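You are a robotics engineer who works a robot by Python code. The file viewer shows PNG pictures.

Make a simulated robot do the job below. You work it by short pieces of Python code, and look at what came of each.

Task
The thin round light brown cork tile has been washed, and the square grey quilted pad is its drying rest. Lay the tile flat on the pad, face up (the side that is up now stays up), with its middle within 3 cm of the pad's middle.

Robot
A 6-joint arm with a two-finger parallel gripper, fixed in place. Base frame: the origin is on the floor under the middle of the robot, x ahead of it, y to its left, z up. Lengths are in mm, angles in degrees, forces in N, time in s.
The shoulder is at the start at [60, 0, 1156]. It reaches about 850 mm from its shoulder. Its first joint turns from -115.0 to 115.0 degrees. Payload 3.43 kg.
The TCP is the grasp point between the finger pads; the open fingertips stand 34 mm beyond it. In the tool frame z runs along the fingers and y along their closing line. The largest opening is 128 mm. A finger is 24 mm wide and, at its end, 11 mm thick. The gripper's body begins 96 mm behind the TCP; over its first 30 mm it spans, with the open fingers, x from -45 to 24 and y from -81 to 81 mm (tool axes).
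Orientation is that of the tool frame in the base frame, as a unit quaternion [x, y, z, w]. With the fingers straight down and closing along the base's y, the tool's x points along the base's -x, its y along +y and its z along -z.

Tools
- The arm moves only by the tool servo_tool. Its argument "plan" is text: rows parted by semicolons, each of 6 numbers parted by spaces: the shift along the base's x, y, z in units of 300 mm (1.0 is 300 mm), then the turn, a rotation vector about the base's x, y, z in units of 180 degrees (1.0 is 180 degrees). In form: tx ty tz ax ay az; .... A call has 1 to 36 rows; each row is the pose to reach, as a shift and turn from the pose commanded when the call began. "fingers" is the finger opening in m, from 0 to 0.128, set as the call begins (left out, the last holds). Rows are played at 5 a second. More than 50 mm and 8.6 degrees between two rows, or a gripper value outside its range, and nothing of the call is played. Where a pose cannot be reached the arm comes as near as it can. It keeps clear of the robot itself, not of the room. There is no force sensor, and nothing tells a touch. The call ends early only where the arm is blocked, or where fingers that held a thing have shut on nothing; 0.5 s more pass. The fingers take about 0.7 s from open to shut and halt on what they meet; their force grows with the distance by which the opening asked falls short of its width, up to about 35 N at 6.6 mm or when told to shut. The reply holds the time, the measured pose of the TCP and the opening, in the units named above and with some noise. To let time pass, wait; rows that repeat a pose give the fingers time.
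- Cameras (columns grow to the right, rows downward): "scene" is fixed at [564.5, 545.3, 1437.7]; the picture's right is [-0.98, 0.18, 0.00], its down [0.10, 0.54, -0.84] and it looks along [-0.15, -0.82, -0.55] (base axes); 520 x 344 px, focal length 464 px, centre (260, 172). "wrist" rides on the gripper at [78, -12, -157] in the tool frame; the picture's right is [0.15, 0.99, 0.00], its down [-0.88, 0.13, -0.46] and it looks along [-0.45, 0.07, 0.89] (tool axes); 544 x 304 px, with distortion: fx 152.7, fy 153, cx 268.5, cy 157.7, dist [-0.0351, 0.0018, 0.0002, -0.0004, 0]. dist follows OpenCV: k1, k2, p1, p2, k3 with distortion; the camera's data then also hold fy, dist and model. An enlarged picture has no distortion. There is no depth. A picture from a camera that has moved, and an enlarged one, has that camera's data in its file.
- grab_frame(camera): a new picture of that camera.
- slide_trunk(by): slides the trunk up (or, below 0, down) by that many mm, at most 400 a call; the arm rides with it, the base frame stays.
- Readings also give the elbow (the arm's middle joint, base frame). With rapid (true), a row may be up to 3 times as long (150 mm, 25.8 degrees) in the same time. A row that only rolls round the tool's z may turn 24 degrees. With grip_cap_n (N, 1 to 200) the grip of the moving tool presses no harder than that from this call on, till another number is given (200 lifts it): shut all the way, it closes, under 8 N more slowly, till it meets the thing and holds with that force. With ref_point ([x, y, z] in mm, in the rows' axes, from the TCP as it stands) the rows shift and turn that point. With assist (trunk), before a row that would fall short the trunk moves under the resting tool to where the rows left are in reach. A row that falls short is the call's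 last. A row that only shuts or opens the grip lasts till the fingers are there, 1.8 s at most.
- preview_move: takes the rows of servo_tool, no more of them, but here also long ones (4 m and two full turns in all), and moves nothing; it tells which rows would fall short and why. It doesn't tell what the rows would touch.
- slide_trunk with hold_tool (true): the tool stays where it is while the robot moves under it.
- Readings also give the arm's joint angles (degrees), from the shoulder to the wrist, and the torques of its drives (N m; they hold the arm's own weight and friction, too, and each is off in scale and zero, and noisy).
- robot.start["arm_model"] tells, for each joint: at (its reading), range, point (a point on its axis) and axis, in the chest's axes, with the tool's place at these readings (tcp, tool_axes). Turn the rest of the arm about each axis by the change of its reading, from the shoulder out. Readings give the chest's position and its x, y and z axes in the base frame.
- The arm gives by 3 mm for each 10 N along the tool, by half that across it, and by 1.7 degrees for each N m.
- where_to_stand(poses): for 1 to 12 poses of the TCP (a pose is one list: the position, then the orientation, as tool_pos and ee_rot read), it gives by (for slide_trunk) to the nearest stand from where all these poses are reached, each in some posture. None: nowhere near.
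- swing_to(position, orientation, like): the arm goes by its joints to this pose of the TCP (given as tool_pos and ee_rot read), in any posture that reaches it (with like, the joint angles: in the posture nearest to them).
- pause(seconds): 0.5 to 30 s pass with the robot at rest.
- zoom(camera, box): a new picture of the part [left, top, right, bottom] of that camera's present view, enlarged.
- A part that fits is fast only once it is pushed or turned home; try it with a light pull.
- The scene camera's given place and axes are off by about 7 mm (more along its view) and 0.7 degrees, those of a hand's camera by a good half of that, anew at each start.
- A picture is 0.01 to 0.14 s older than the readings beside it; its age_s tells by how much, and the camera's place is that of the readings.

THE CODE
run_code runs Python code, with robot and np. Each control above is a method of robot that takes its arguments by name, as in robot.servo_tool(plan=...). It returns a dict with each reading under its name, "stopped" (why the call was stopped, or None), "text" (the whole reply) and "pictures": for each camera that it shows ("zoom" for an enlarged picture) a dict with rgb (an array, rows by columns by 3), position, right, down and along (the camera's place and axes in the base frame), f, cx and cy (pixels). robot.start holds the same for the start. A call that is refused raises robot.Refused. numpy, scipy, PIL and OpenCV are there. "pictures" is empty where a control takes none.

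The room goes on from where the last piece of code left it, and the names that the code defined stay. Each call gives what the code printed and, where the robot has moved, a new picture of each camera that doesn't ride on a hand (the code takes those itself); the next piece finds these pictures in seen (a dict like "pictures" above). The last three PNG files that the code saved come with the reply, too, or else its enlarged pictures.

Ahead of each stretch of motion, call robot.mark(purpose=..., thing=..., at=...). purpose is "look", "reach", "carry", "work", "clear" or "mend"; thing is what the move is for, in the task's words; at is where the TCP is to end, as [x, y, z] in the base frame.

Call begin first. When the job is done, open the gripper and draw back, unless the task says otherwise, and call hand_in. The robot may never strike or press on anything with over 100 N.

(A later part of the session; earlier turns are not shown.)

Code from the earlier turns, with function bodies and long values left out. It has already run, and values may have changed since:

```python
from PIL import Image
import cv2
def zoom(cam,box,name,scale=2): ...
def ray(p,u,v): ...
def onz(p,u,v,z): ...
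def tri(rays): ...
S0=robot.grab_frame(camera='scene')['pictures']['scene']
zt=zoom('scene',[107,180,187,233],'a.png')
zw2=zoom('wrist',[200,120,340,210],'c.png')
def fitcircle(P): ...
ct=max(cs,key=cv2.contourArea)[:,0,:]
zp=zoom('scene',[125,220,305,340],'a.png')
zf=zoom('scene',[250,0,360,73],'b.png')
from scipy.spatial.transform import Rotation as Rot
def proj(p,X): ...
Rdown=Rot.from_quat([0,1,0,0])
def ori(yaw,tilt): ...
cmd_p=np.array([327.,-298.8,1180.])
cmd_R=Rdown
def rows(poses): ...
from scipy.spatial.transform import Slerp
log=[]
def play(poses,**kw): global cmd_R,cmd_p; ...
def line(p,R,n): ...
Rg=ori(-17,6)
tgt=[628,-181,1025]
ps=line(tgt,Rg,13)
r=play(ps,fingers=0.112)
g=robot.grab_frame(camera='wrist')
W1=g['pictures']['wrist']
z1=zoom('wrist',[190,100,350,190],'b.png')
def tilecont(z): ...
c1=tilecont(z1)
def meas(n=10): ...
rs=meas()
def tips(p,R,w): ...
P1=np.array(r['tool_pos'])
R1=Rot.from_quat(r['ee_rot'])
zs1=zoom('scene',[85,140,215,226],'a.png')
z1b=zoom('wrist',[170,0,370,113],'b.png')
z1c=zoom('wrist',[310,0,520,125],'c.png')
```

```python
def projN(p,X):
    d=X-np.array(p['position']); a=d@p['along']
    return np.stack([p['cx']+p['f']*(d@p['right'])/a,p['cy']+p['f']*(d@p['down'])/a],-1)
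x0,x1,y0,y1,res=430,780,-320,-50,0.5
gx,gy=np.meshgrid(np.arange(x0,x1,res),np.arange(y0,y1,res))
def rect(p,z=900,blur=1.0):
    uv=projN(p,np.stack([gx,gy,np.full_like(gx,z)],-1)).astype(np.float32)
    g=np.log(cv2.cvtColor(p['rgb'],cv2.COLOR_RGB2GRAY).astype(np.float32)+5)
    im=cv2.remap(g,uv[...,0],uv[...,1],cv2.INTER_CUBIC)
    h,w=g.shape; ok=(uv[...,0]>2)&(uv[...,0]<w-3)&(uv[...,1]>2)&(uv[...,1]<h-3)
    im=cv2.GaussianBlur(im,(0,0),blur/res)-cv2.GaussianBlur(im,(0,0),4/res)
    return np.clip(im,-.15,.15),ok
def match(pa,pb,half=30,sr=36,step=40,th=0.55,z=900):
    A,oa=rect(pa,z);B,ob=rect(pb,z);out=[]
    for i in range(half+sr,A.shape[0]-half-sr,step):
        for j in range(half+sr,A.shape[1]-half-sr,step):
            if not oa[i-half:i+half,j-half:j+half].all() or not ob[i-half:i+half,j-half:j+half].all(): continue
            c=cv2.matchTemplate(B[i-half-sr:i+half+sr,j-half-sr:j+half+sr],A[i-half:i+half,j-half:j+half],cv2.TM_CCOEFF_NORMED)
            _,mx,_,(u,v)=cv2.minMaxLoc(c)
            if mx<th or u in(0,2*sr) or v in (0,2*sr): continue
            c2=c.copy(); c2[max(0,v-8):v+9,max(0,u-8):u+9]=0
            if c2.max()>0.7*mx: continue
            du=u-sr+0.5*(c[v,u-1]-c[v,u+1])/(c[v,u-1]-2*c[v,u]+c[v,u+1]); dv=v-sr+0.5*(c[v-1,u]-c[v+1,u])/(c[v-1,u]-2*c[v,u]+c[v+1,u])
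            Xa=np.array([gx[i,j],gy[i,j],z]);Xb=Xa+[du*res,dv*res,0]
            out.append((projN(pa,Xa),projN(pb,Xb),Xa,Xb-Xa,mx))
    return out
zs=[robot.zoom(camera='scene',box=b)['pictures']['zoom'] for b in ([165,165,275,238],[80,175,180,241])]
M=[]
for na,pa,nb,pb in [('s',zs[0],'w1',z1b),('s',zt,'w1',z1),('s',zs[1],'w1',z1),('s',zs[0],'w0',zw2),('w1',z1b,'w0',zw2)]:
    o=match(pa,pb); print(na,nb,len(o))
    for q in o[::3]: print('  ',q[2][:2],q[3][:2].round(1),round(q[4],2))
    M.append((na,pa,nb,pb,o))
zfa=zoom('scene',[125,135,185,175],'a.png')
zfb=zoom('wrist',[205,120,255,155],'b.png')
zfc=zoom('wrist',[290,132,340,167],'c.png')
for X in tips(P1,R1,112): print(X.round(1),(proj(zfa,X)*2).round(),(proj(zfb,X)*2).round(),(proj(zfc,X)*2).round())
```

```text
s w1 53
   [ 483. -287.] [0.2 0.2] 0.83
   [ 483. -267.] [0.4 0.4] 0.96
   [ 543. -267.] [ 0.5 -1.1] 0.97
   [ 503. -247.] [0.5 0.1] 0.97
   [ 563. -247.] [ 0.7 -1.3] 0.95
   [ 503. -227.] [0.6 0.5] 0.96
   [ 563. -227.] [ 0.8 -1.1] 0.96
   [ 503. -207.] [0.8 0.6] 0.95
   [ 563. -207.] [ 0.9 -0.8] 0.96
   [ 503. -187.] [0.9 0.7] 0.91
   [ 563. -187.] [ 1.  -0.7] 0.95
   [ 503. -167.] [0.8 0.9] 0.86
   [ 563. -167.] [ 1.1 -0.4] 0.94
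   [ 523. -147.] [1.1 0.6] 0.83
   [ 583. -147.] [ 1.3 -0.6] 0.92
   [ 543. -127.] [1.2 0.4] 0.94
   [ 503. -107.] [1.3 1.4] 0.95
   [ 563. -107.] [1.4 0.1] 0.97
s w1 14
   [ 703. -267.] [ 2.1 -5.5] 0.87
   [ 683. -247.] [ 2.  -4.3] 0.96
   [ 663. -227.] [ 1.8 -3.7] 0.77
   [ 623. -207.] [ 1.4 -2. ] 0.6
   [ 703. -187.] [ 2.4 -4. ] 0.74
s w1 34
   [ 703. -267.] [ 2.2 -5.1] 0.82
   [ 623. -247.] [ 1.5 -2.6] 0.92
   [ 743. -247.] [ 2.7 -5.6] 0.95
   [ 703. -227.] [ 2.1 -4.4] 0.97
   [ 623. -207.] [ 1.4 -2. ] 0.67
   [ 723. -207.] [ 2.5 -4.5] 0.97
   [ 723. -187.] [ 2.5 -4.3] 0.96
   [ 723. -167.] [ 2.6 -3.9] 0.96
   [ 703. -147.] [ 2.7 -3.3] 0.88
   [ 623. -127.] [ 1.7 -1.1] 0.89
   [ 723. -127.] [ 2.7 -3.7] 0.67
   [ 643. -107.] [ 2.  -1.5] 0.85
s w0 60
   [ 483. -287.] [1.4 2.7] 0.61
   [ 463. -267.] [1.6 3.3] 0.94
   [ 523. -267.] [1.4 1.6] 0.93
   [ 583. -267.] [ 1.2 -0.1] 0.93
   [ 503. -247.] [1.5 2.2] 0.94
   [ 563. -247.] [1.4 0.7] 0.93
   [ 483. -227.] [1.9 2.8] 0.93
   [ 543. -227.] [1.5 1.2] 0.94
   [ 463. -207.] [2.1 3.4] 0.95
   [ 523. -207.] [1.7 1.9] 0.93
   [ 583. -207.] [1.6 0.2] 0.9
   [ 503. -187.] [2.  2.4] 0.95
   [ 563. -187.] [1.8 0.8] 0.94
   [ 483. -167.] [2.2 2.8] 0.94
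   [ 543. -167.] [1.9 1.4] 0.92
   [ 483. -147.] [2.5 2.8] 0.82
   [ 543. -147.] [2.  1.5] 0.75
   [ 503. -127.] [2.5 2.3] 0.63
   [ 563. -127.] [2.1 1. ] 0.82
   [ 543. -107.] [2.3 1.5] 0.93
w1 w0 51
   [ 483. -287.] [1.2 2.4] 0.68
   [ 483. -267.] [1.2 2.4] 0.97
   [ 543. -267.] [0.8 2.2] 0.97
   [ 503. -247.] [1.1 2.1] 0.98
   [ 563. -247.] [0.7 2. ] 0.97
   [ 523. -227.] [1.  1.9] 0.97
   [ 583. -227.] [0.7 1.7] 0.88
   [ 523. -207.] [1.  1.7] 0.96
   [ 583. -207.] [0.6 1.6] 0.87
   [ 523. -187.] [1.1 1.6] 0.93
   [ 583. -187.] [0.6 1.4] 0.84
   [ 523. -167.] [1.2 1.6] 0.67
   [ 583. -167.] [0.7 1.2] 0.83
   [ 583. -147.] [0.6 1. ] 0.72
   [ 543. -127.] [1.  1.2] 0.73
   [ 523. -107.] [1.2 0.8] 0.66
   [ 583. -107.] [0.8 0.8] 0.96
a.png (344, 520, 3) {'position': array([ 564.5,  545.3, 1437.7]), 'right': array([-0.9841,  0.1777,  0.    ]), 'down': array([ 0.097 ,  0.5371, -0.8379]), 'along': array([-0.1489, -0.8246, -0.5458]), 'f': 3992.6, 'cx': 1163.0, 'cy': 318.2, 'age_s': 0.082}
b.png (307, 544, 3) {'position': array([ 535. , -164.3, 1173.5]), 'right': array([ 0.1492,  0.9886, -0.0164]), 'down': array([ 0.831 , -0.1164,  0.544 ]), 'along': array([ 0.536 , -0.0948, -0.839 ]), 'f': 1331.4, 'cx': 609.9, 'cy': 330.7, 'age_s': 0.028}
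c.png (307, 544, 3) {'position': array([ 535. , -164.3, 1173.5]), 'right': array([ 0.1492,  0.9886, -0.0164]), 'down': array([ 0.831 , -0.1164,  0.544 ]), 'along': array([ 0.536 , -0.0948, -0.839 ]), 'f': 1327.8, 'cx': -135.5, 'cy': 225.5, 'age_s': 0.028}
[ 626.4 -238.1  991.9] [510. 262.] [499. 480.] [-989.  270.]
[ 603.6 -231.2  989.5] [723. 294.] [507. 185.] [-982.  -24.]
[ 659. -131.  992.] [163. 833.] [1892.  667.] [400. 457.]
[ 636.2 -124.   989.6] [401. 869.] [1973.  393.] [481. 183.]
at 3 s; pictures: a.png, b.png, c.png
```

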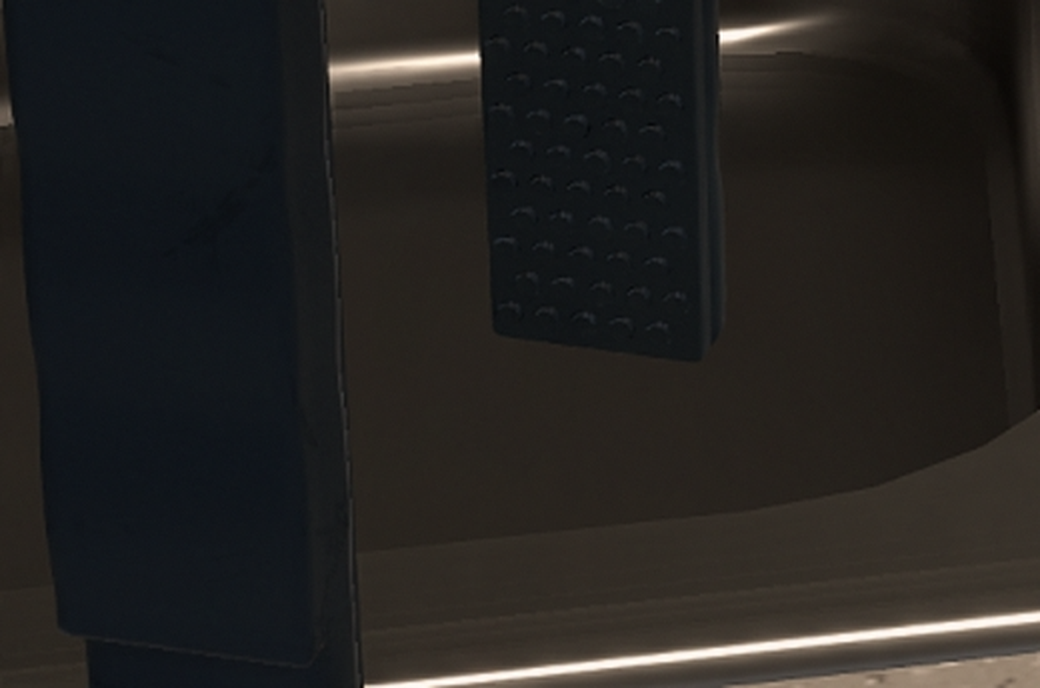

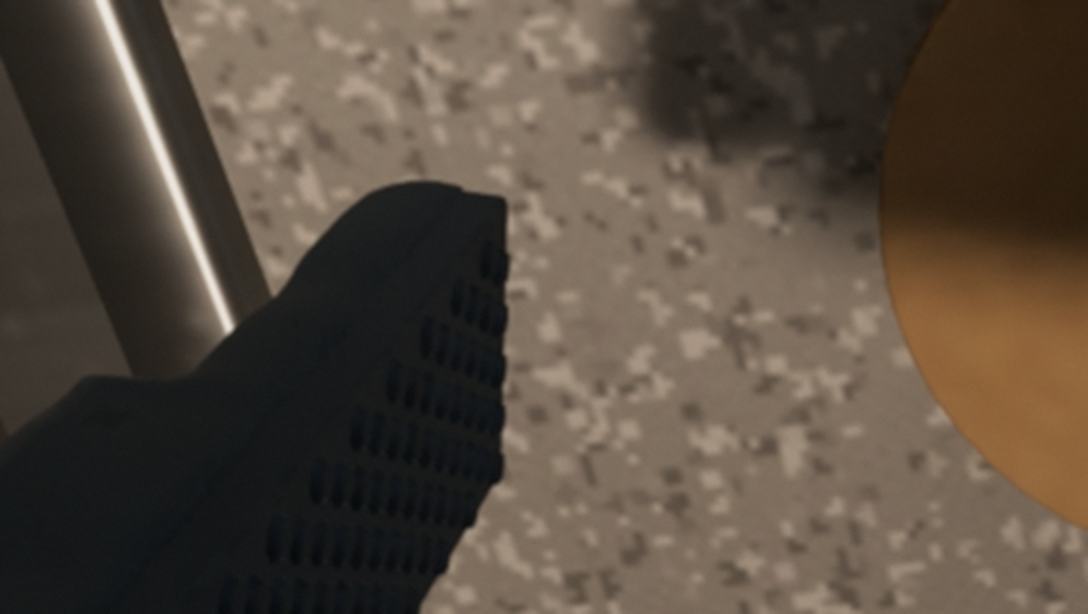

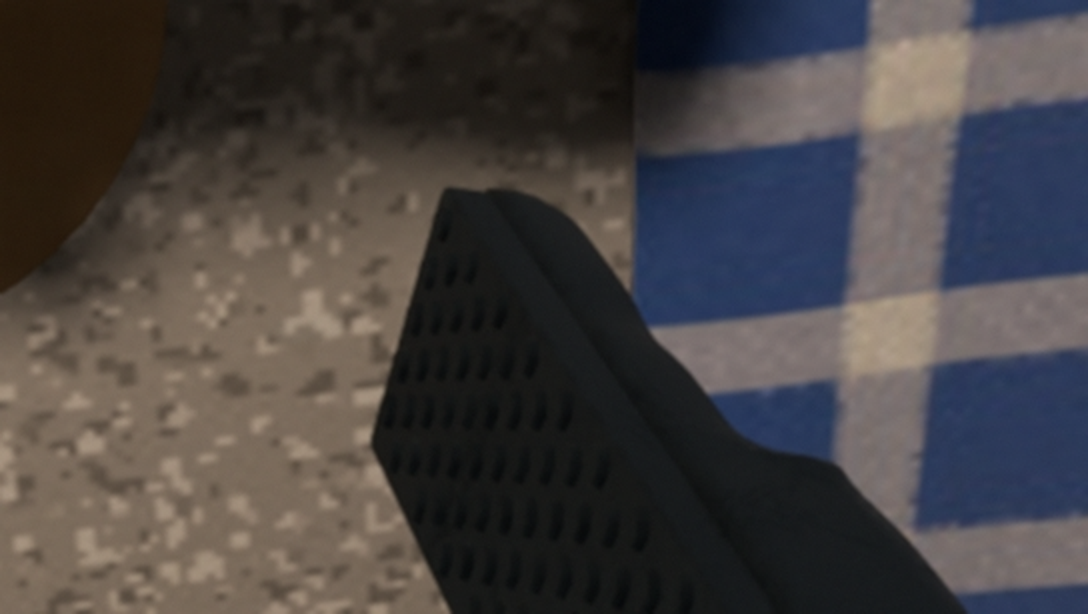

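```python
from scipy.optimize import least_squares
P0=np.array(robot.start['tool_pos']);R0=Rot.from_quat(robot.start['ee_rot'])
poses={'w0':(P0,R0,128.),'w1':(P1,R1,112.)}
# (camera,pic,pose,xsign,ysign,uv(2x))
tipobs=[('s',zf,'w0',-1,-1,(345,413)),('s',zf,'w0',1,-1,(450,405)),
 ('s',zfa,'w1',-1,-1,(494,333)),('s',zfa,'w1',1,-1,(701,362)),
 ('w1',zfb,'w1',1,-1,(506,197)),('w1',zfb,'w1',-1,-1,(499,474)),
 ('w1',zfc,'w1',1,1,(445,187)),('w1',zfc,'w1',-1,1,(371,443))]
def corr(x,name,p):
    B=np.stack([p['right'],p['down'],p['along']],1); pos=np.array(p['position'],float)
    q=x[0:6] if name=='s' else x[6:12]
    pos=pos+B@q[:3]; B=B@Rot.from_rotvec(np.radians(q[3:])).as_matrix()
    if name!='s':
        k=list(poses).index(name); e=x[15+6*k:21+6*k]; Re=Rot.from_rotvec(np.radians(e[3:]))
        pos=poses[name][0]+e[:3]+Re.apply(pos-poses[name][0]); B=Re.as_matrix()@B
    d=dict(p); d.update(position=pos,right=B[:,0],down=B[:,1],along=B[:,2]); return d
def onzN(p,uv,z):
    uv=np.array(uv,float); d=p['along']+((uv[:,:1]-p['cx'])*p['right']+(uv[:,1:]-p['cy'])*p['down'])/p['f']
    return p['position']+d*((z-p['position'][2])/d[:,2:])
def resid(x):
    out=[x[0:3]/[5,5,9],x[3:6]/0.5,x[6:9]/[3,3,5],x[9:12]/0.3,[(x[13]-11.5)/1,x[14]/0.5]]
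    for k in range(len(poses)): out+= [x[15+6*k:18+6*k]/0.5,x[18+6*k:21+6*k]/0.1]
    for na,pa,nb,pb,o in M:
        o=[q for q in o if q[4]>0.8]
        if not o: continue
        A=onzN(corr(x,na,pa),[q[0] for q in o],x[12]);B=onzN(corr(x,nb,pb),[q[1] for q in o],x[12])
        out.append((A-B)[:,:2].ravel()/0.5)
    for c,p,n,sx,sy,uv in tipobs:
        k=list(poses).index(n); e=x[15+6*k:21+6*k];P,R,w=poses[n]
        X=P+e[:3]+(Rot.from_rotvec(np.radians(e[3:]))*R).apply([sx*x[13],sy*(w/2+x[14]),34])
        pc=corr(x,c,p); dist=(X-pc['position'])@pc['along']
        out.append((projN(pc,X)-np.array(uv)/2)*dist/p['f']/0.4)
    return np.concatenate(out)
def solve():
    x=np.zeros(15+6*len(poses));x[12]=900;x[13]=11.5
    s=least_squares(resid,x,loss='soft_l1');C=np.linalg.inv(s.jac.T@s.jac)
    np.set_printoptions(suppress=True,linewidth=150)
    print(s.cost,len(s.fun));print(s.x.round(2));print(np.sqrt(np.diag(C)).round(2)[:15]);print(s.fun[-2*len(tipobs):].round(1));return s.x
X=solve()
hz=X[12]
for dz in (4,5,6):
    print(dz,fitcircle(onzN(corr(X,'s',zt),ct,hz+dz)),fitcircle(onzN(corr(X,'w1',z1),c1,hz+dz)))
zpc=corr(X,'s',zp);z1cc=corr(X,'w1',z1c)
print('pad crossing',tri([ray(zpc,376/2,440/2),ray(z1cc,527/2,390/2)]))
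print('pad crossing',tri([ray(zpc,247/2,462/2),ray(z1cc,441/2,447/2)]))
for uv in [(187,400),(500,100),(875,280),(560,618)]: print(onz(zpc,uv[0]/2,uv[1]/2,hz+6))
```

```text
10.495454576401055 394
[  4.44  -4.54  -0.94   0.05  -0.14   0.83   1.08   0.43  -7.07  -0.12   0.05   0.03 909.78  11.65   0.53   0.01   0.03  -0.24   0.    -0.06   0.06
   0.03  -0.02   0.21   0.03   0.04  -0.07]
[1.92 0.94 1.99 0.05 0.11 0.06 0.49 0.46 0.57 0.1  0.11 0.1  0.64 0.16 0.26]
[-0.1 -0.6 -0.2 -0.3 -0.4  0.2 -0.5 -0.2  0.3 -0.6  0.3 -0.7 -0.1 -0.2 -0.2 -0.1]
4 (array([ 648.54951508, -181.40703934]), np.float64(41.48499843923201), np.float64(0.15508070042619282)) (array([ 647.9570861 , -179.09231162]), np.float64(41.67170964825062), np.float64(0.2840994679096871))
5 (array([ 648.38155818, -180.03297112]), np.float64(41.40646332318689), np.float64(0.154787117655008)) (array([ 647.52091127, -179.03036218]), np.float64(41.51513207542721), np.float64(0.28303199058518264))
6 (array([ 648.21360128, -178.6589029 ]), np.float64(41.32792820713665), np.float64(0.15449353488381798)) (array([ 647.08473643, -178.96841274]), np.float64(41.35855450261477), np.float64(0.28196451326067345))
pad crossing (array([581.24804437,  63.81457783, 921.76761979]), [np.float64(0.028473792844558674), np.float64(0.028473792844673447)])
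pad crossing (array([607.67566684,  52.74226647, 906.76014997]), [np.float64(7.602686499156775), np.float64(7.602686499156627)])
[629.41160164  34.87554022 915.7821244 ]
[537.32007763 -67.32731949 915.7821244 ]
[443.48492224  27.66240553 915.7821244 ]
[541.43608569 122.69605559 915.7821244 ]
at 3 s; pictures: none, as the robot has not moved
```

```python
tile=np.array([647.5,-179.0])
def grasp_pose(c,zlow,R):
    off=R.apply([2,0,34]); low=R.apply([12,0,34])[2]
    return np.array([c[0]-off[0],c[1]-off[1],zlow-low])
pg=grasp_pose(tile,hz+0.7,Rg); print(pg)
robot.mark(purpose='reach',thing='cork tile',at=pg.round(1).tolist())
r=play(line(pg+[0,0,13],Rg,6))
P2=np.array(r['tool_pos']);R2=Rot.from_quat(r['ee_rot'])
z2b=robot.zoom(camera='wrist',box=[170,10,370,123])['pictures']['zoom']
z2=zoom('wrist',[190,100,350,190],'a.png')
zs2=zoom('scene',[105,175,195,235],'b.png')
for T in tips(P2,R2,113): print(T.round(1),(proj(corr(X,'s',zs2),T)*2).round())
```

```text
[ 646.00345577 -178.54246051  945.5502104 ]
clock: 4.6
tool_pos: [646.3, -177.8, 958.3]
ee_rot: [0.147, 0.988, -0.007, 0.051]
gripper_width: 111.9
joint angles: [16.9, 65.2, 0.0, 39.2, 0.0, 69.6, 0.1]
joint torques: [-0.08, -18.31, -0.5, -6.42, 0.06, -0.21, 0.02]
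elbow: [331.6, -79.0, 1248.6]
joints allow a turn about the tool's z of: [170.0, -170.0]
trunk travel left (down, up): [-836.0, 154.0]
chest position: [-0.3, 0.5, 1155.8]
chest axes: [[1.0, 0.0, 0.0], [0.0, 1.0, 0.0], [0.0, 0.0, 1.0]]
a.png (307, 544, 3) {'position': array([ 551.5, -161.7, 1105.9]), 'right': array([ 0.1507,  0.9884, -0.0146]), 'down': array([ 0.8295, -0.1185,  0.5459]), 'along': array([ 0.5379, -0.0944, -0.8377]), 'f': 511.1, 'cx': 266.5, 'cy': 196.9, 'age_s': 0.02}
b.png (344, 520, 3) {'position': array([ 564.5,  545.3, 1437.7]), 'right': array([-0.9841,  0.1777,  0.    ]), 'down': array([ 0.097 ,  0.5371, -0.8379]), 'along': array([-0.1489, -0.8246, -0.5458]), 'f': 2661.8, 'cx': 890.7, 'cy': -17.2, 'age_s': 0.074}
[ 644.6 -236.3  925.6] [501. 114.]
[ 621.8 -229.4  923.2] [638. 133.]
[ 677.5 -128.2  925.8] [273. 529.]
[ 654.7 -121.3  923.3] [426. 551.]
at 5 s; pictures: scene, a.png, b.png
```

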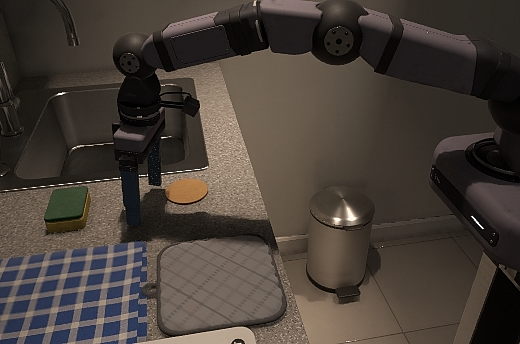

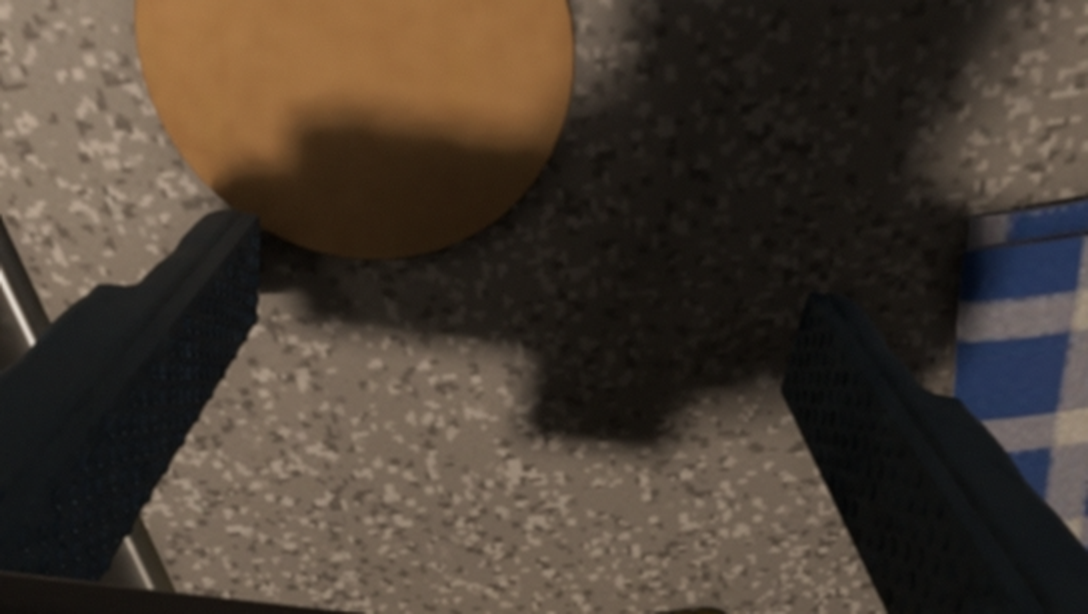

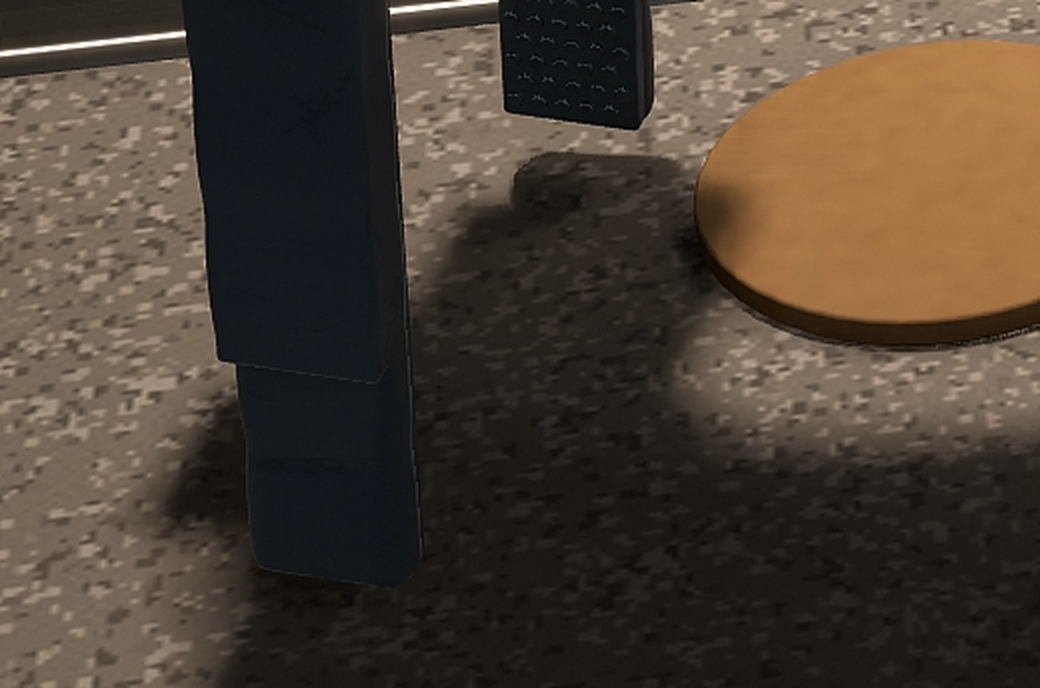

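```python
poses['w2']=(P2,R2,112.)
tipobs+=[('s',zs2,'w2',-1,-1,(504,111)),('s',zs2,'w2',1,-1,(637,130))]
for na,pa,nb,pb in [('s',zs[0],'w2',z2b),('s',zs[1],'w2',z2),('w1',z1,'w2',z2),('w1',z1b,'w2',z2b)]:
    o=match(pa,pb,z=905); print(na,nb,len(o)); M.append((na,pa,nb,pb,o))
X=solve();hz=X[12]
import time
for i in range(3):
    zt2=robot.zoom(camera='scene',box=[145,165,225,218])['pictures']['zoom']
    hsv=cv2.cvtColor(zt2['rgb'],cv2.COLOR_RGB2HSV)
    m=((hsv[...,1]>120)&(hsv[...,2]>95)).astype(np.uint8)
    cs,_=cv2.findContours(m,cv2.RETR_EXTERNAL,cv2.CHAIN_APPROX_NONE); ct2=max(cs,key=cv2.contourArea)[:,0,:]
    print('scene',fitcircle(onzN(corr(X,'s',zt2),ct2,hz+5.7))); time.sleep(0.2)
z2t=zoom('wrist',[160,60,320,150],'a.png')
print('wrist',fitcircle(onzN(corr(X,'w2',z2t),tilecont(z2t),hz+5.7)))
Image.fromarray(zt2['rgb']).resize((1040,688),Image.LANCZOS).save('b.png')
Image.fromarray(robot.grab_frame(camera='wrist')['pictures']['wrist']['rgb']).resize((1088,608),Image.LANCZOS).save('c.png')
Sc=corr(X,'s',S0)
for uv in [(207,169),(150,176),(100,181)]: print('sink rim',onz(Sc,*uv,hz))
```

```text
s w2 19
s w2 18
w1 w2 21
w1 w2 22
87.05598487784933 516
[  6.09  -4.16  -0.43   0.07  -0.22   0.77   0.75   1.    -7.33  -0.04   0.14  -0.08 909.89  11.64   0.62  -0.02  -0.02  -0.36   0.01  -0.07   0.04
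  -0.42   0.55  -0.2    0.06   0.03  -0.09   0.59  -0.46   0.98  -0.     0.01   0.01]
[2.   0.92 2.06 0.05 0.11 0.06 0.47 0.46 0.6  0.09 0.11 0.11 0.66 0.17 0.27]
[-0.1 -0.6 -0.1 -0.3 -0.   0.9 -0.1  0.7  0.4 -1.5  0.2 -1.8  0.  -0.6 -0.2 -0.5 -3.1 -1.8 -3.1 -1.9]
scene (array([ 570.88044937, -216.80710335]), np.float64(41.16690966938332), np.float64(1.0737458576521517))
scene (array([ 570.88678265, -216.80754613]), np.float64(41.168388868593105), np.float64(1.072650964564397))
scene (array([ 570.89303109, -216.81379777]), np.float64(41.171715998772804), np.float64(1.0734027956993573))
a.png (307, 544, 3) {'position': array([ 551.5, -161.8, 1106. ]), 'right': array([ 0.1507,  0.9885, -0.0145]), 'down': array([ 0.8293, -0.1184,  0.5462]), 'along': array([ 0.5381, -0.0944, -0.8376]), 'f': 504.3, 'cx': 370.2, 'cy': 332.7, 'age_s': 0.02}
wrist (array([ 572.7945005, -218.0519082]), np.float64(39.625640643808), np.float64(2.725623505820912))
sink rim [ 524.82814512 -295.66953324  909.886357  ]
sink rim [ 644.0097442  -292.62603451  909.886357  ]
sink rim [ 745.11841018 -294.39590619  909.886357  ]
at 5 s; pictures: a.png, b.png, c.png
```

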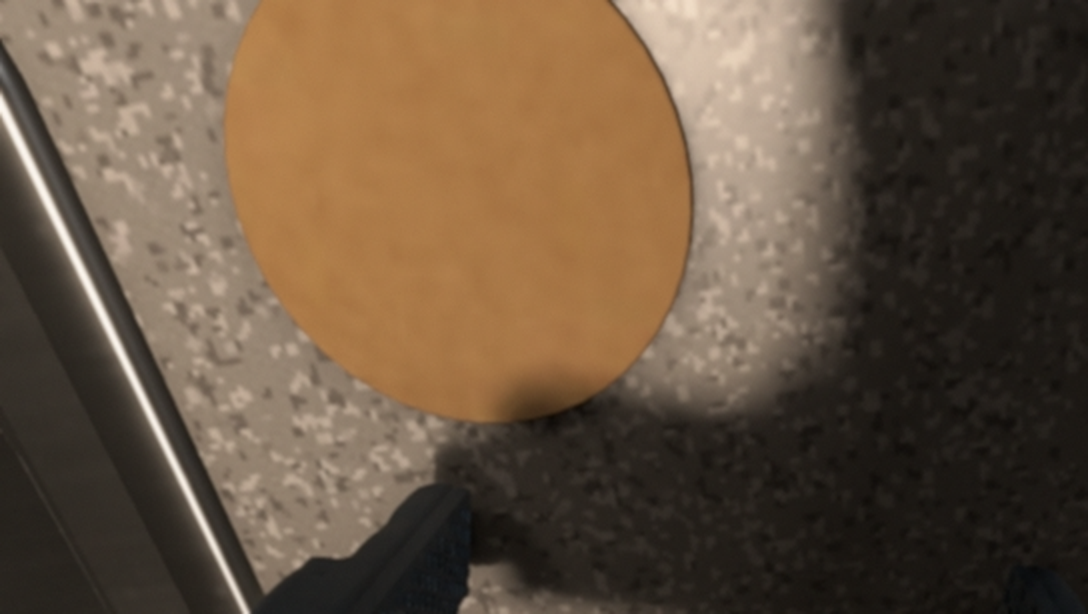

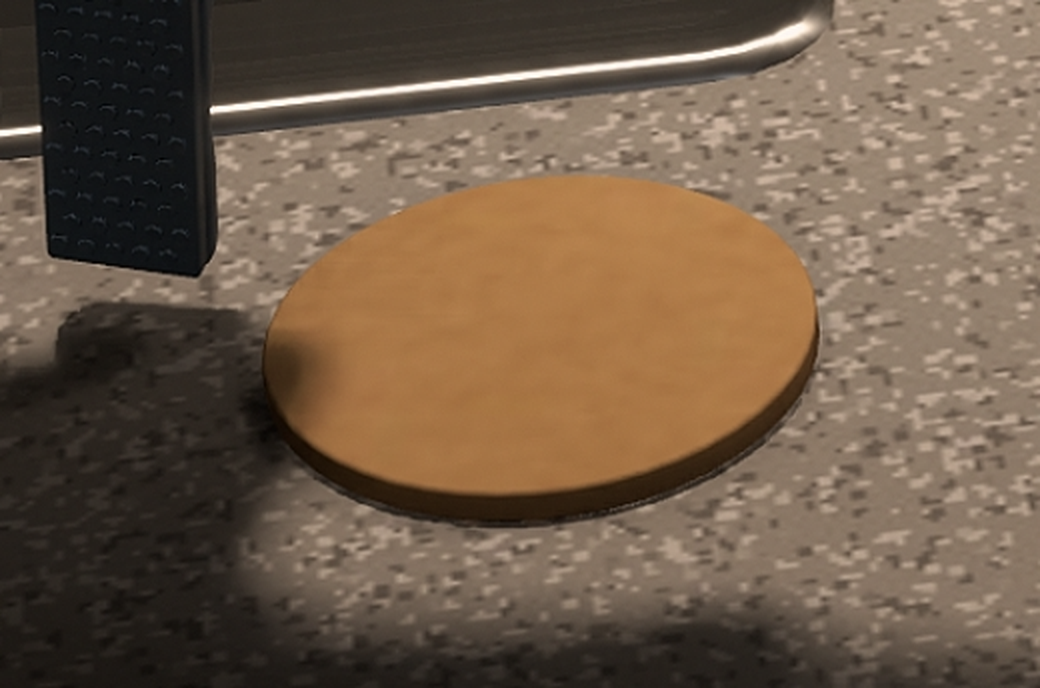

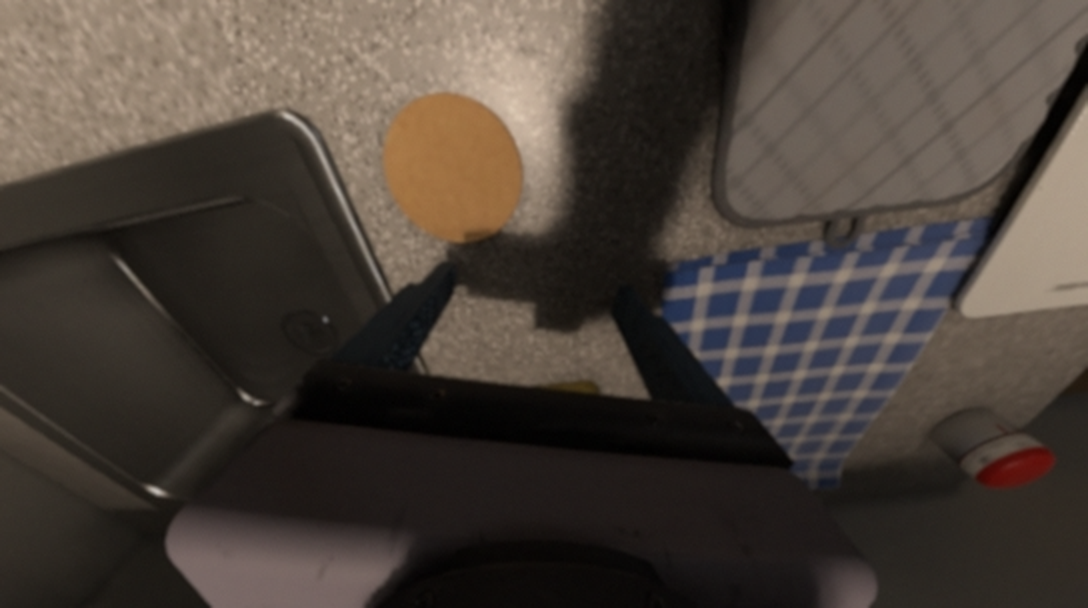

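```python
def robustcircle(P):
    k=np.ones(len(P),bool)
    for th in (3,1.5,0.8,0.6,0.5):
        c,rr,s=fitcircle(P[k]); k=np.abs(np.linalg.norm(P[:,:2]-c,axis=1)-rr)<th
    return c.round(2),round(rr,2),round(s,2),round(k.mean(),2)
for na,pa,nb,pb,o in M:
    o=[q for q in o if q[4]>0.8]
    A=onzN(corr(X,na,pa),[q[0] for q in o],hz);B=onzN(corr(X,nb,pb),[q[1] for q in o],hz)
    print(na,nb,len(o),(A-B).mean(0).round(2),(A-B).std(0).round(2))
print(z2b['position'],z2['position'])
z2t=robot.zoom(camera='wrist',box=[140,30,330,137])['pictures']['zoom'];print(z2t['position'],z2t['along'])
print('wrist',robustcircle(onzN(corr(X,'w2',z2t),tilecont(z2t),hz+5.7)))
print('scene',robustcircle(onzN(corr(X,'s',zt2),ct2,hz+5.7)))
```

```text
s w1 50 [0.01 0.01 0.  ] [0.09 0.05 0.  ]
s w1 7 [-0.04  0.12  0.  ] [0.05 0.13 0.  ]
s w1 27 [-0.04 -0.03  0.  ] [0.16 0.11 0.  ]
s w0 52 [ 0.01  0.   -0.  ] [0.08 0.08 0.  ]
w1 w0 40 [-0.01 -0.01  0.  ] [0.05 0.05 0.  ]
s w2 14 [ 0.07 -0.06  0.  ] [0.06 0.09 0.  ]
s w2 11 [-1.19 -0.19  0.  ] [4.03 0.67 0.  ]
w1 w2 12 [-0.9  0.5  0. ] [3.14 1.63 0.  ]
w1 w2 19 [ 0.01 -0.03  0.  ] [0.07 0.13 0.  ]
[ 551.5 -161.7 1105.8] [ 551.5 -161.7 1105.9]
[ 551.5 -161.8 1106. ] [ 0.5381 -0.0944 -0.8376]
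wrist (array([ 569.93, -217.71]), np.float64(40.95), np.float64(0.17), np.float64(0.92))
scene (array([ 571.49, -216.78]), np.float64(41.45), np.float64(0.17), np.float64(0.92))
at 5 s; pictures: 051_zoom.png
```

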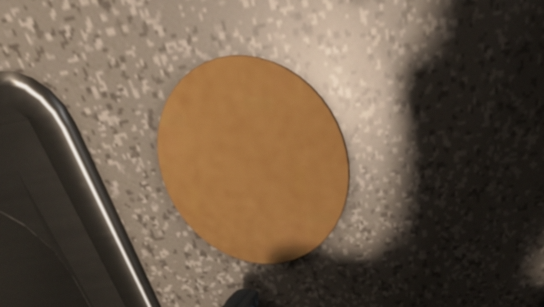

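```python
tile=np.array([571.0,-217.0]); Rv=ori(-17,0)
pg=np.array([tile[0],tile[1]-0.4,hz+34+1.1])
n=10; ps=[]; sl=Slerp([0,1],Rot.concatenate([cmd_R,Rv]))
zz=[961,964,966,966,964,960,955,950,946.5,pg[2]]
for i in range(1,n+1):
    s=(1-np.cos(np.pi*min(i/7,1)))/2
    p=cmd_p+(pg-cmd_p)*s; p[2]=zz[i-1]; ps.append((p,sl(min(s,1))))
print(robot.preview_move(plan=rows(ps))['text'])
robot.mark(purpose='reach',thing='cork tile',at=pg.round(1).tolist())
r=play(ps,fingers=0.106)
P3=np.array(r['tool_pos']);R3=Rot.from_quat(r['ee_rot'])
z3b=robot.zoom(camera='wrist',box=[170,10,370,123])['pictures']['zoom']
z3=zoom('wrist',[190,100,350,190],'a.png')
zs3=zoom('scene',[142,160,232,220],'b.png')
for T in tips(P3,R3,107): print(T.round(1),(proj(corr(X,'s',zs3),T)*2).round())
```

```text
every row is in reach
clock: 7.3
tool_pos: [570.6, -217.8, 944.9]
ee_rot: [0.147, 0.989, -0.001, 0.0]
gripper_width: 105.7
joint angles: [23.0, 56.1, 0.0, 59.0, -0.2, 64.9, -6.0]
joint torques: [-0.04, -16.9, -0.59, -6.28, 0.07, -0.06, 0.05]
elbow: [304.3, -102.8, 1291.5]
joints allow a turn about the tool's z of: [170.0, -160.0]
trunk travel left (down, up): [-836.0, 154.0]
chest position: [-0.3, 0.5, 1155.8]
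chest axes: [[1.0, 0.0, 0.0], [0.0, 1.0, 0.0], [0.0, 0.0, 1.0]]
a.png (307, 544, 3) {'position': array([ 493. , -205.3, 1101.6]), 'right': array([ 0.1461,  0.9893, -0.0022]), 'down': array([ 0.8809, -0.1291,  0.4553]), 'along': array([ 0.4502, -0.0685, -0.8904]), 'f': 511.1, 'cx': 266.5, 'cy': 196.9, 'age_s': 0.026}
b.png (344, 520, 3) {'position': array([ 564.5,  545.3, 1437.7]), 'right': array([-0.9841,  0.1777,  0.    ]), 'down': array([ 0.097 ,  0.5371, -0.8379]), 'along': array([-0.1489, -0.8246, -0.5458]), 'f': 2661.8, 'cx': 678.5, 'cy': 68.8, 'age_s': 0.08}
[ 566.5 -272.5  911. ] [530. 191.]
[ 543.5 -265.6  911. ] [660. 197.]
[ 597.6 -170.2  910.8] [372. 551.]
[ 574.7 -163.2  910.8] [515. 559.]
at 7 s; pictures: scene, a.png, b.png
```

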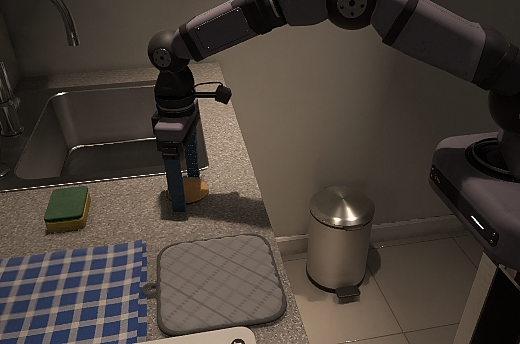

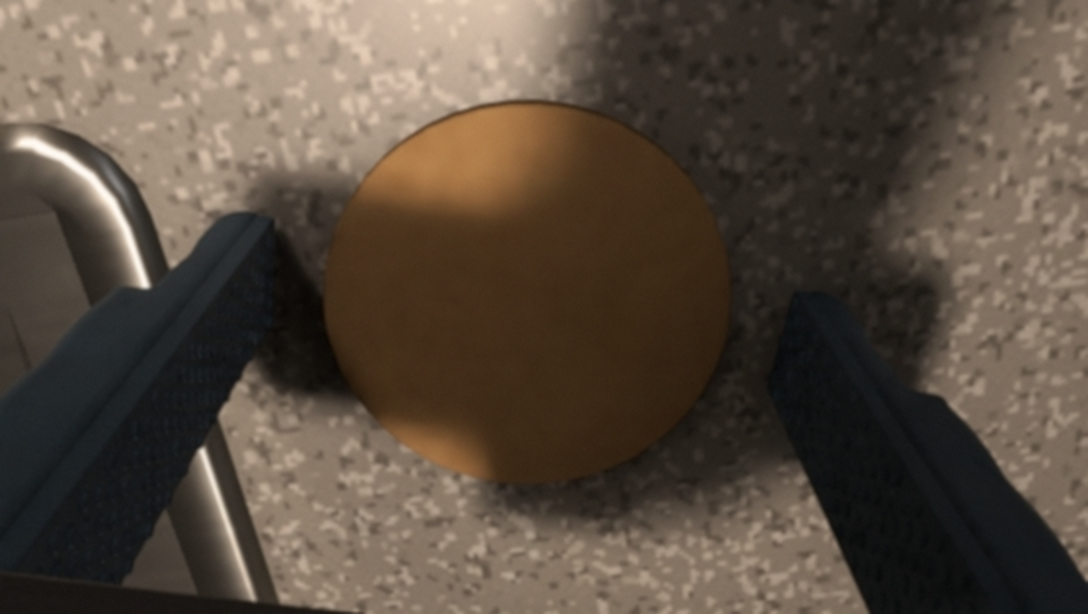

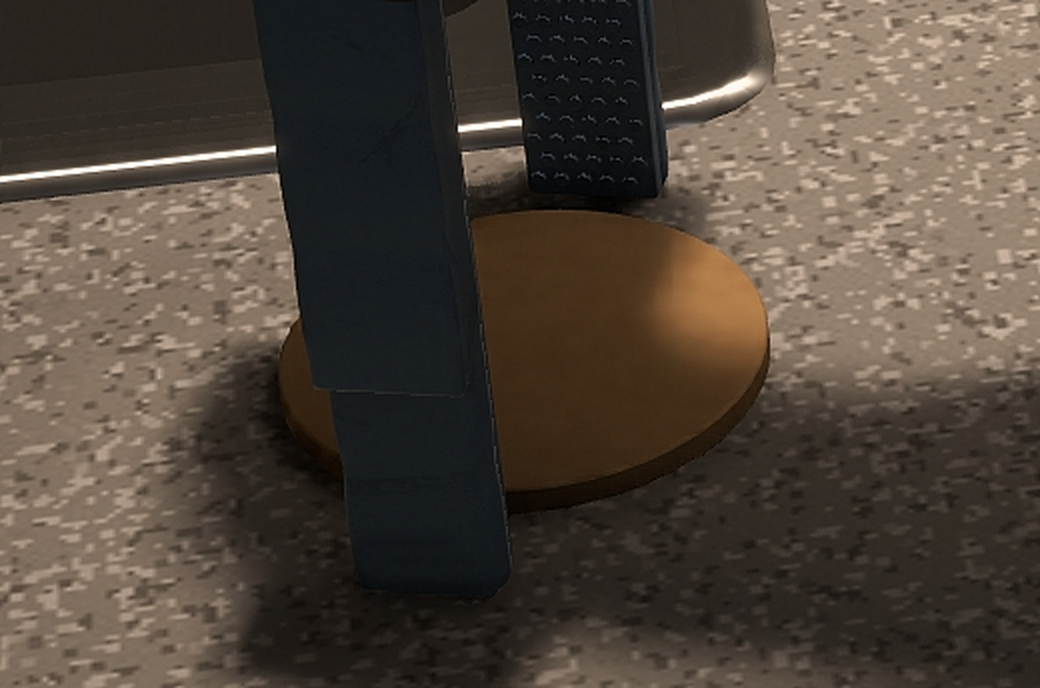

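```python
def prune():
    global M
    M2=[]
    for na,pa,nb,pb,o in M:
        o=[q for q in o if q[4]>0.8]
        if not o: continue
        A=onzN(corr(X,na,pa),[q[0] for q in o],X[12]);B=onzN(corr(X,nb,pb),[q[1] for q in o],X[12])
        M2.append((na,pa,nb,pb,[q for q,e in zip(o,np.linalg.norm(A-B,axis=1)) if e<1]))
    M=M2
poses['w3']=(P3,R3,105.8)
tipobs+=[('s',zs3,'w3',-1,-1,(530,191)),('s',zs3,'w3',1,-1,(658,198))]
for na,pa,nb,pb in [('s',zs[0],'w3',z3b),('s',zs3,'w3',z3),('w1',z1,'w3',z3),('w1',z1b,'w3',z3b)]:
    o=match(pa,pb,z=905); print(na,nb,len(o)); M.append((na,pa,nb,pb,o))
X=solve();prune();X=solve();hz=X[12]
print('tip height',P3[2]+X[-4]-34-hz)
c,rr,_,_=robustcircle(onzN(corr(X,'w3',z3),tilecont(z3),hz+5.7))
print(c,rr,R3.inv().apply(np.r_[c,hz+5.7]-P3-X[-6:-3]))
```

```text
s w3 29
s w3 7
w1 w3 1
w1 w3 17
92.93700358708999 594
[  7.35  -4.17  -0.51   0.08  -0.29   0.73   0.54   1.4   -7.98   0.01   0.19  -0.1  910.06  11.7    0.77  -0.03   0.01  -0.32  -0.03  -0.08   0.06
  -0.45   0.82  -0.61   0.06  -0.01  -0.07   0.56  -0.12   0.56  -0.     0.     0.03   0.04  -0.4    0.3    0.04   0.06  -0.05]
[1.97 0.87 1.83 0.04 0.11 0.06 0.46 0.44 0.57 0.09 0.1  0.11 0.58 0.16 0.28]
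[-0.4 -0.5 -0.2 -0.2 -0.3  2.  -0.2  1.8  0.6 -2.   0.4 -2.1  0.  -0.9 -0.2 -0.7 -3.3 -0.7 -3.1 -0.8  0.4 -1.4 -0.2 -1.5]
29.71047479770462 590
[  7.49  -4.16  -0.72   0.08  -0.29   0.73   0.54   1.4   -8.05   0.01   0.19  -0.11 910.03  11.7    0.79  -0.06  -0.    -0.29  -0.03  -0.08   0.06
  -0.43   0.84  -0.62   0.06  -0.01  -0.07   0.6   -0.11   0.56  -0.     0.     0.03   0.05  -0.4    0.28   0.04   0.06  -0.05]
[1.97 0.87 1.83 0.04 0.11 0.06 0.46 0.44 0.57 0.09 0.1  0.11 0.58 0.16 0.28]
[-0.4 -0.5 -0.2 -0.2 -0.3  2.  -0.2  1.8  0.6 -2.   0.4 -2.1  0.  -0.9 -0.2 -0.7 -3.3 -0.8 -3.1 -0.9  0.4 -1.4 -0.2 -1.5]
tip height 1.1409878461574863
[ 569.4  -217.25] 41.27 [ 1.48046131  0.60243205 29.43941944]
at 7 s; pictures: none, as the robot has not moved
```

```python
r=play([(cmd_p.copy(),cmd_R)],fingers=0.0,grip_cap_n=12)
z4=zoom('wrist',[190,100,350,190],'a.png')
zs4=zoom('scene',[142,160,232,220],'b.png')
```

```text
clock: 9.4
tool_pos: [570.6, -217.8, 945.0]
ee_rot: [0.147, 0.989, -0.001, 0.0]
gripper_width: 82.7
joint angles: [23.0, 56.1, 0.0, 59.0, -0.2, 64.9, -6.0]
joint torques: [-0.17, -16.48, -0.39, -6.7, 0.1, -0.08, 0.03]
elbow: [304.3, -102.8, 1291.5]
joints allow a turn about the tool's z of: [170.0, -160.0]
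trunk travel left (down, up): [-836.0, 154.0]
chest position: [-0.3, 0.5, 1155.8]
chest axes: [[1.0, 0.0, 0.0], [0.0, 1.0, 0.0], [0.0, 0.0, 1.0]]
a.png (307, 544, 3) {'position': array([ 493. , -205.3, 1101.7]), 'right': array([ 0.146 ,  0.9893, -0.0023]), 'down': array([ 0.8808, -0.129 ,  0.4556]), 'along': array([ 0.4504, -0.0686, -0.8903]), 'f': 511.1, 'cx': 266.5, 'cy': 196.9, 'age_s': 0.029}
b.png (344, 520, 3) {'position': array([ 564.5,  545.3, 1437.7]), 'right': array([-0.9841,  0.1777,  0.    ]), 'down': array([ 0.097 ,  0.5371, -0.8379]), 'along': array([-0.1489, -0.8246, -0.5458]), 'f': 2661.8, 'cx': 678.5, 'cy': 68.8, 'age_s': 0.049}
at 9 s; pictures: scene, a.png, b.png
```

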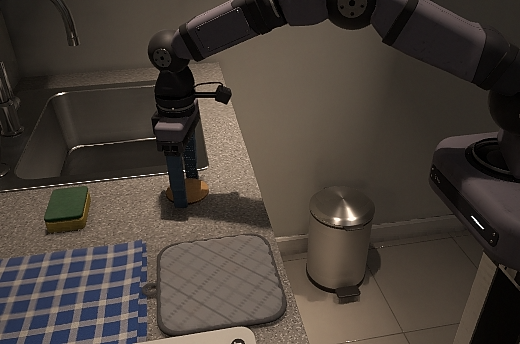

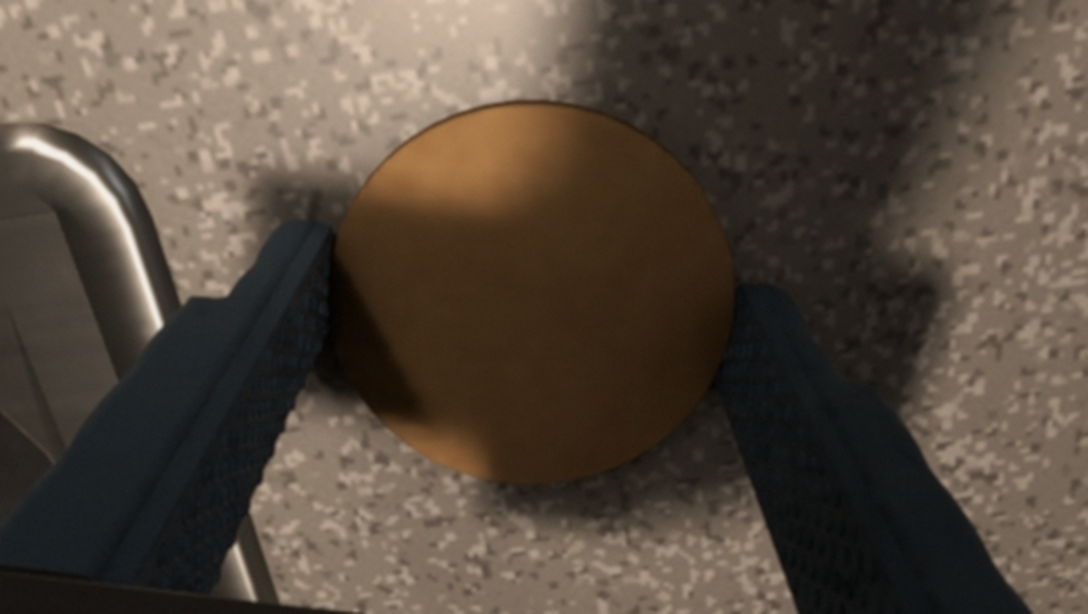

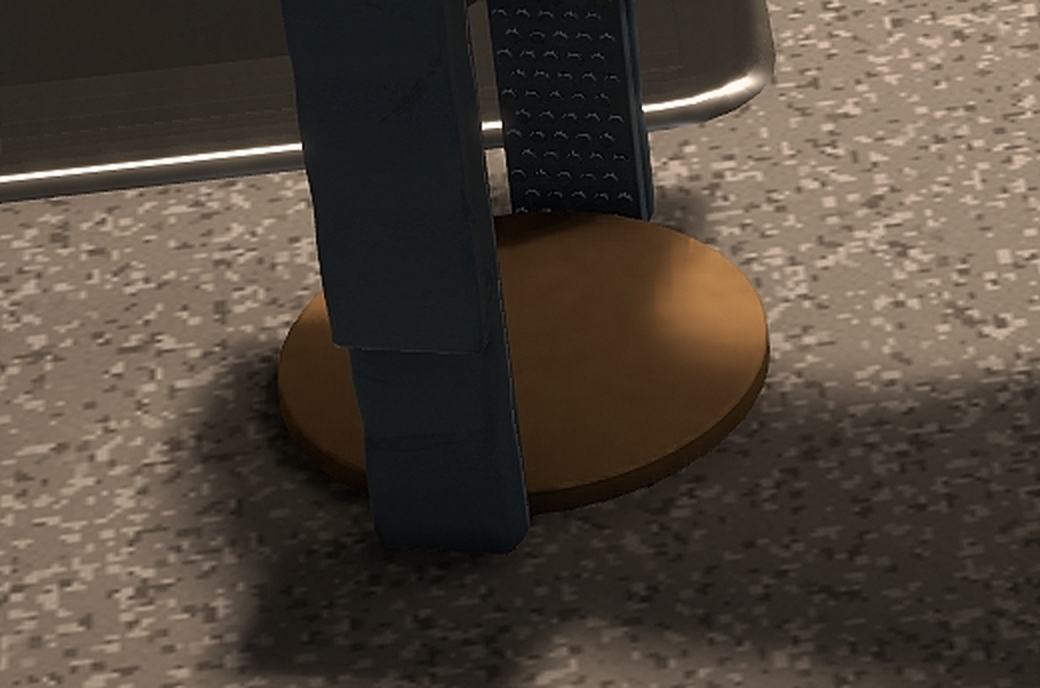

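```python
zp2=zoom('scene',[125,220,305,340],'a.png')
zpc=corr(X,'s',zp2);z1cc=corr(X,'w1',z1c)
print('pad crossing',tri([ray(zpc,376/2,440/2),ray(z1cc,527/2,390/2)]))
def rect2(p,xs,ys,z,hp=True):
    a,b=np.meshgrid(xs,ys); uv=projN(p,np.stack([a,b,np.full_like(a,z)],-1)).astype(np.float32)
    if not hp: return cv2.remap(p['rgb'],uv[...,0],uv[...,1],cv2.INTER_CUBIC)
    g=np.log(cv2.cvtColor(p['rgb'],cv2.COLOR_RGB2GRAY).astype(np.float32)+5)
    im=cv2.remap(g,uv[...,0],uv[...,1],cv2.INTER_CUBIC)
    return cv2.GaussianBlur(im,(0,0),1.5)-cv2.GaussianBlur(im,(0,0),10)
xs=np.arange(510,580,.5);ys=np.arange(-10,70,.5)
print([(z,round(np.corrcoef(rect2(zpc,xs,ys,z).ravel(),rect2(z1cc,xs,ys,z).ravel())[0,1],2)) for z in np.arange(916.,927,0.5).tolist()])
top=rect2(zpc,np.arange(420,670,.4),np.arange(-100,150,.4),918.,False)
cv2.drawMarker(top,(int((537-420)/.4),int((29+100)/.4)),(255,0,0))
Image.fromarray(top).save('b.png')
```

```text
a.png (344, 520, 3) {'position': array([ 564.5,  545.3, 1437.7]), 'right': array([-0.9841,  0.1777,  0.    ]), 'down': array([ 0.097 ,  0.5371, -0.8379]), 'along': array([-0.1489, -0.8246, -0.5458]), 'f': 1330.9, 'cx': 389.0, 'cy': -137.6, 'age_s': 0.049}
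pad crossing (array([579.78838648,  64.80539715, 922.25276903]), [np.float64(0.02661605778571784), np.float64(0.026616057785770565)])
[(916.0, np.float64(-0.26)), (916.5, np.float64(-0.27)), (917.0, np.float64(-0.28)), (917.5, np.float64(-0.27)), (918.0, np.float64(-0.25)), (918.5, np.float64(-0.19)), (919.0, np.float64(-0.09)), (919.5, np.float64(0.11)), (920.0, np.float64(0.37)), (920.5, np.float64(0.67)), (921.0, np.float64(0.9)), (921.5, np.float64(0.99)), (922.0, np.float64(0.89)), (922.5, np.float64(0.66)), (923.0, np.float64(0.37)), (923.5, np.float64(0.12)), (924.0, np.float64(-0.06)), (924.5, np.float64(-0.15)), (925.0, np.float64(-0.2)), (925.5, np.float64(-0.23)), (926.0, np.float64(-0.25)), (926.5, np.float64(-0.26))]
at 9 s; pictures: a.png, b.png
```

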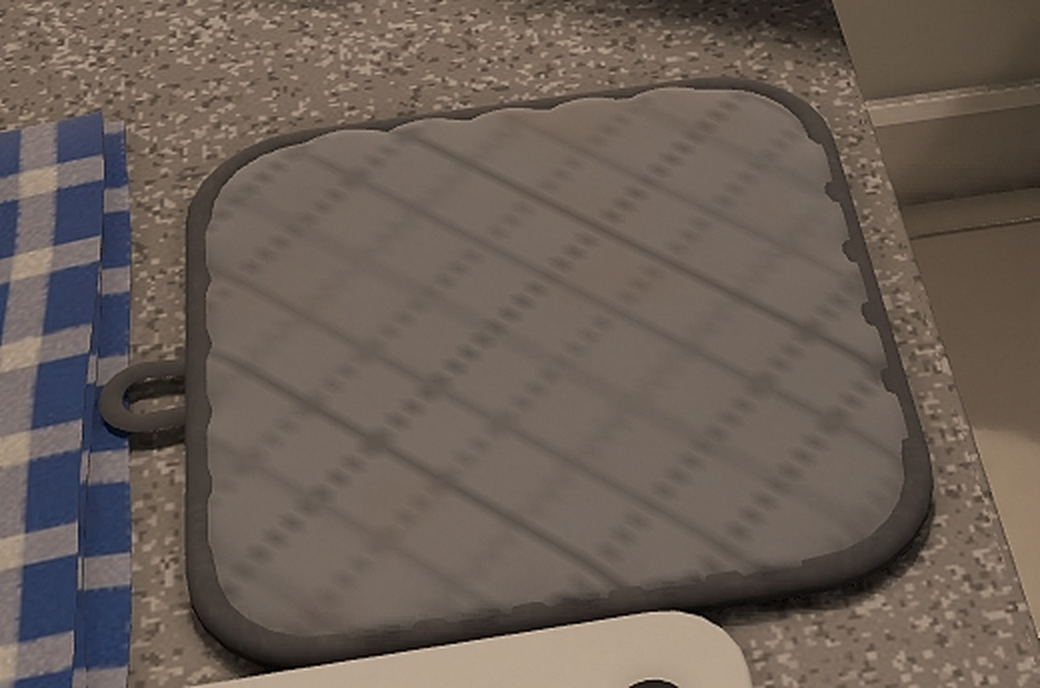

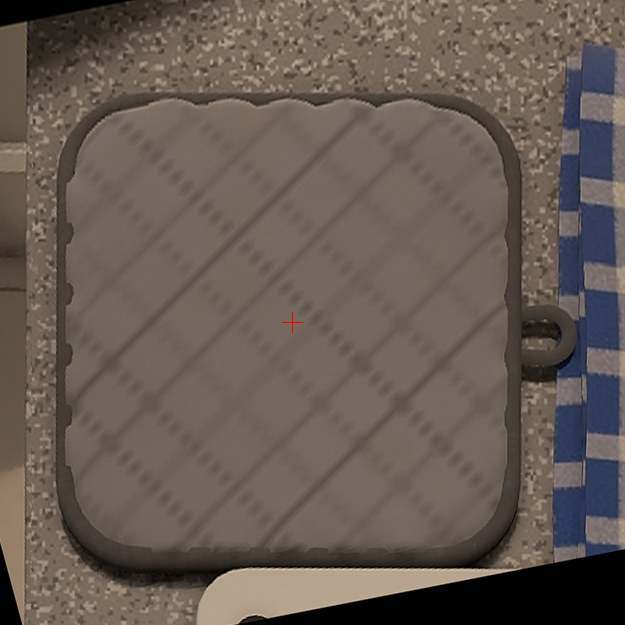

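```python
padc=np.array([535.6,30.4])
pp=np.array([padc[0]+1.2,padc[1]-0.3,cmd_p[2]+11.7])
a=cmd_p.copy(); d=pp+[0,0,12]; b=a+[0,0,75]; c=d+[0,0,55]
n=16; ps=[]
for i in range(1,n+1):
    t=(1-np.cos(np.pi*i/n))/2
    ps.append(((1-t)**3*a+3*(1-t)**2*t*b+3*(1-t)*t*t*c+t**3*d,Rv))
print(robot.preview_move(plan=rows(ps))['text'])
robot.mark(purpose='carry',thing='cork tile',at=pp.round(1).tolist())
r=play(ps)
z5=zoom('wrist',[190,100,350,190],'a.png')
zs5=zoom('scene',[125,220,305,340],'b.png')
```

```text
every row is in reach
clock: 12.9
tool_pos: [535.3, 30.5, 969.4]
ee_rot: [0.149, 0.989, 0.001, 0.0]
gripper_width: 82.6
joint angles: [-3.6, 38.1, 0.0, 87.7, 0.1, 54.2, 20.5]
joint torques: [0.48, -13.72, -0.69, -5.95, 0.14, -0.07, 0.0]
elbow: [272.6, 12.4, 1366.5]
joints allow a turn about the tool's z of: [150.0, -190.0]
trunk travel left (down, up): [-836.0, 154.0]
chest position: [-0.3, 0.5, 1155.8]
chest axes: [[1.0, 0.0, 0.0], [0.0, 1.0, 0.0], [0.0, 0.0, 1.0]]
a.png (307, 544, 3) {'position': array([ 458.6,   41.2, 1125.4]), 'right': array([0.1491, 0.9889, 0.0005]), 'down': array([ 0.8797, -0.1329,  0.4565]), 'along': array([ 0.4514, -0.0675, -0.8898]), 'f': 511.1, 'cx': 266.5, 'cy': 196.9, 'age_s': 0.033}
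b.png (344, 520, 3) {'position': array([ 564.5,  545.3, 1437.7]), 'right': array([-0.9841,  0.1777,  0.    ]), 'down': array([ 0.097 ,  0.5371, -0.8379]), 'along': array([-0.1489, -0.8246, -0.5458]), 'f': 1330.9, 'cx': 389.0, 'cy': -137.6, 'age_s': 0.086}
at 13 s; pictures: scene, a.png, b.png
```

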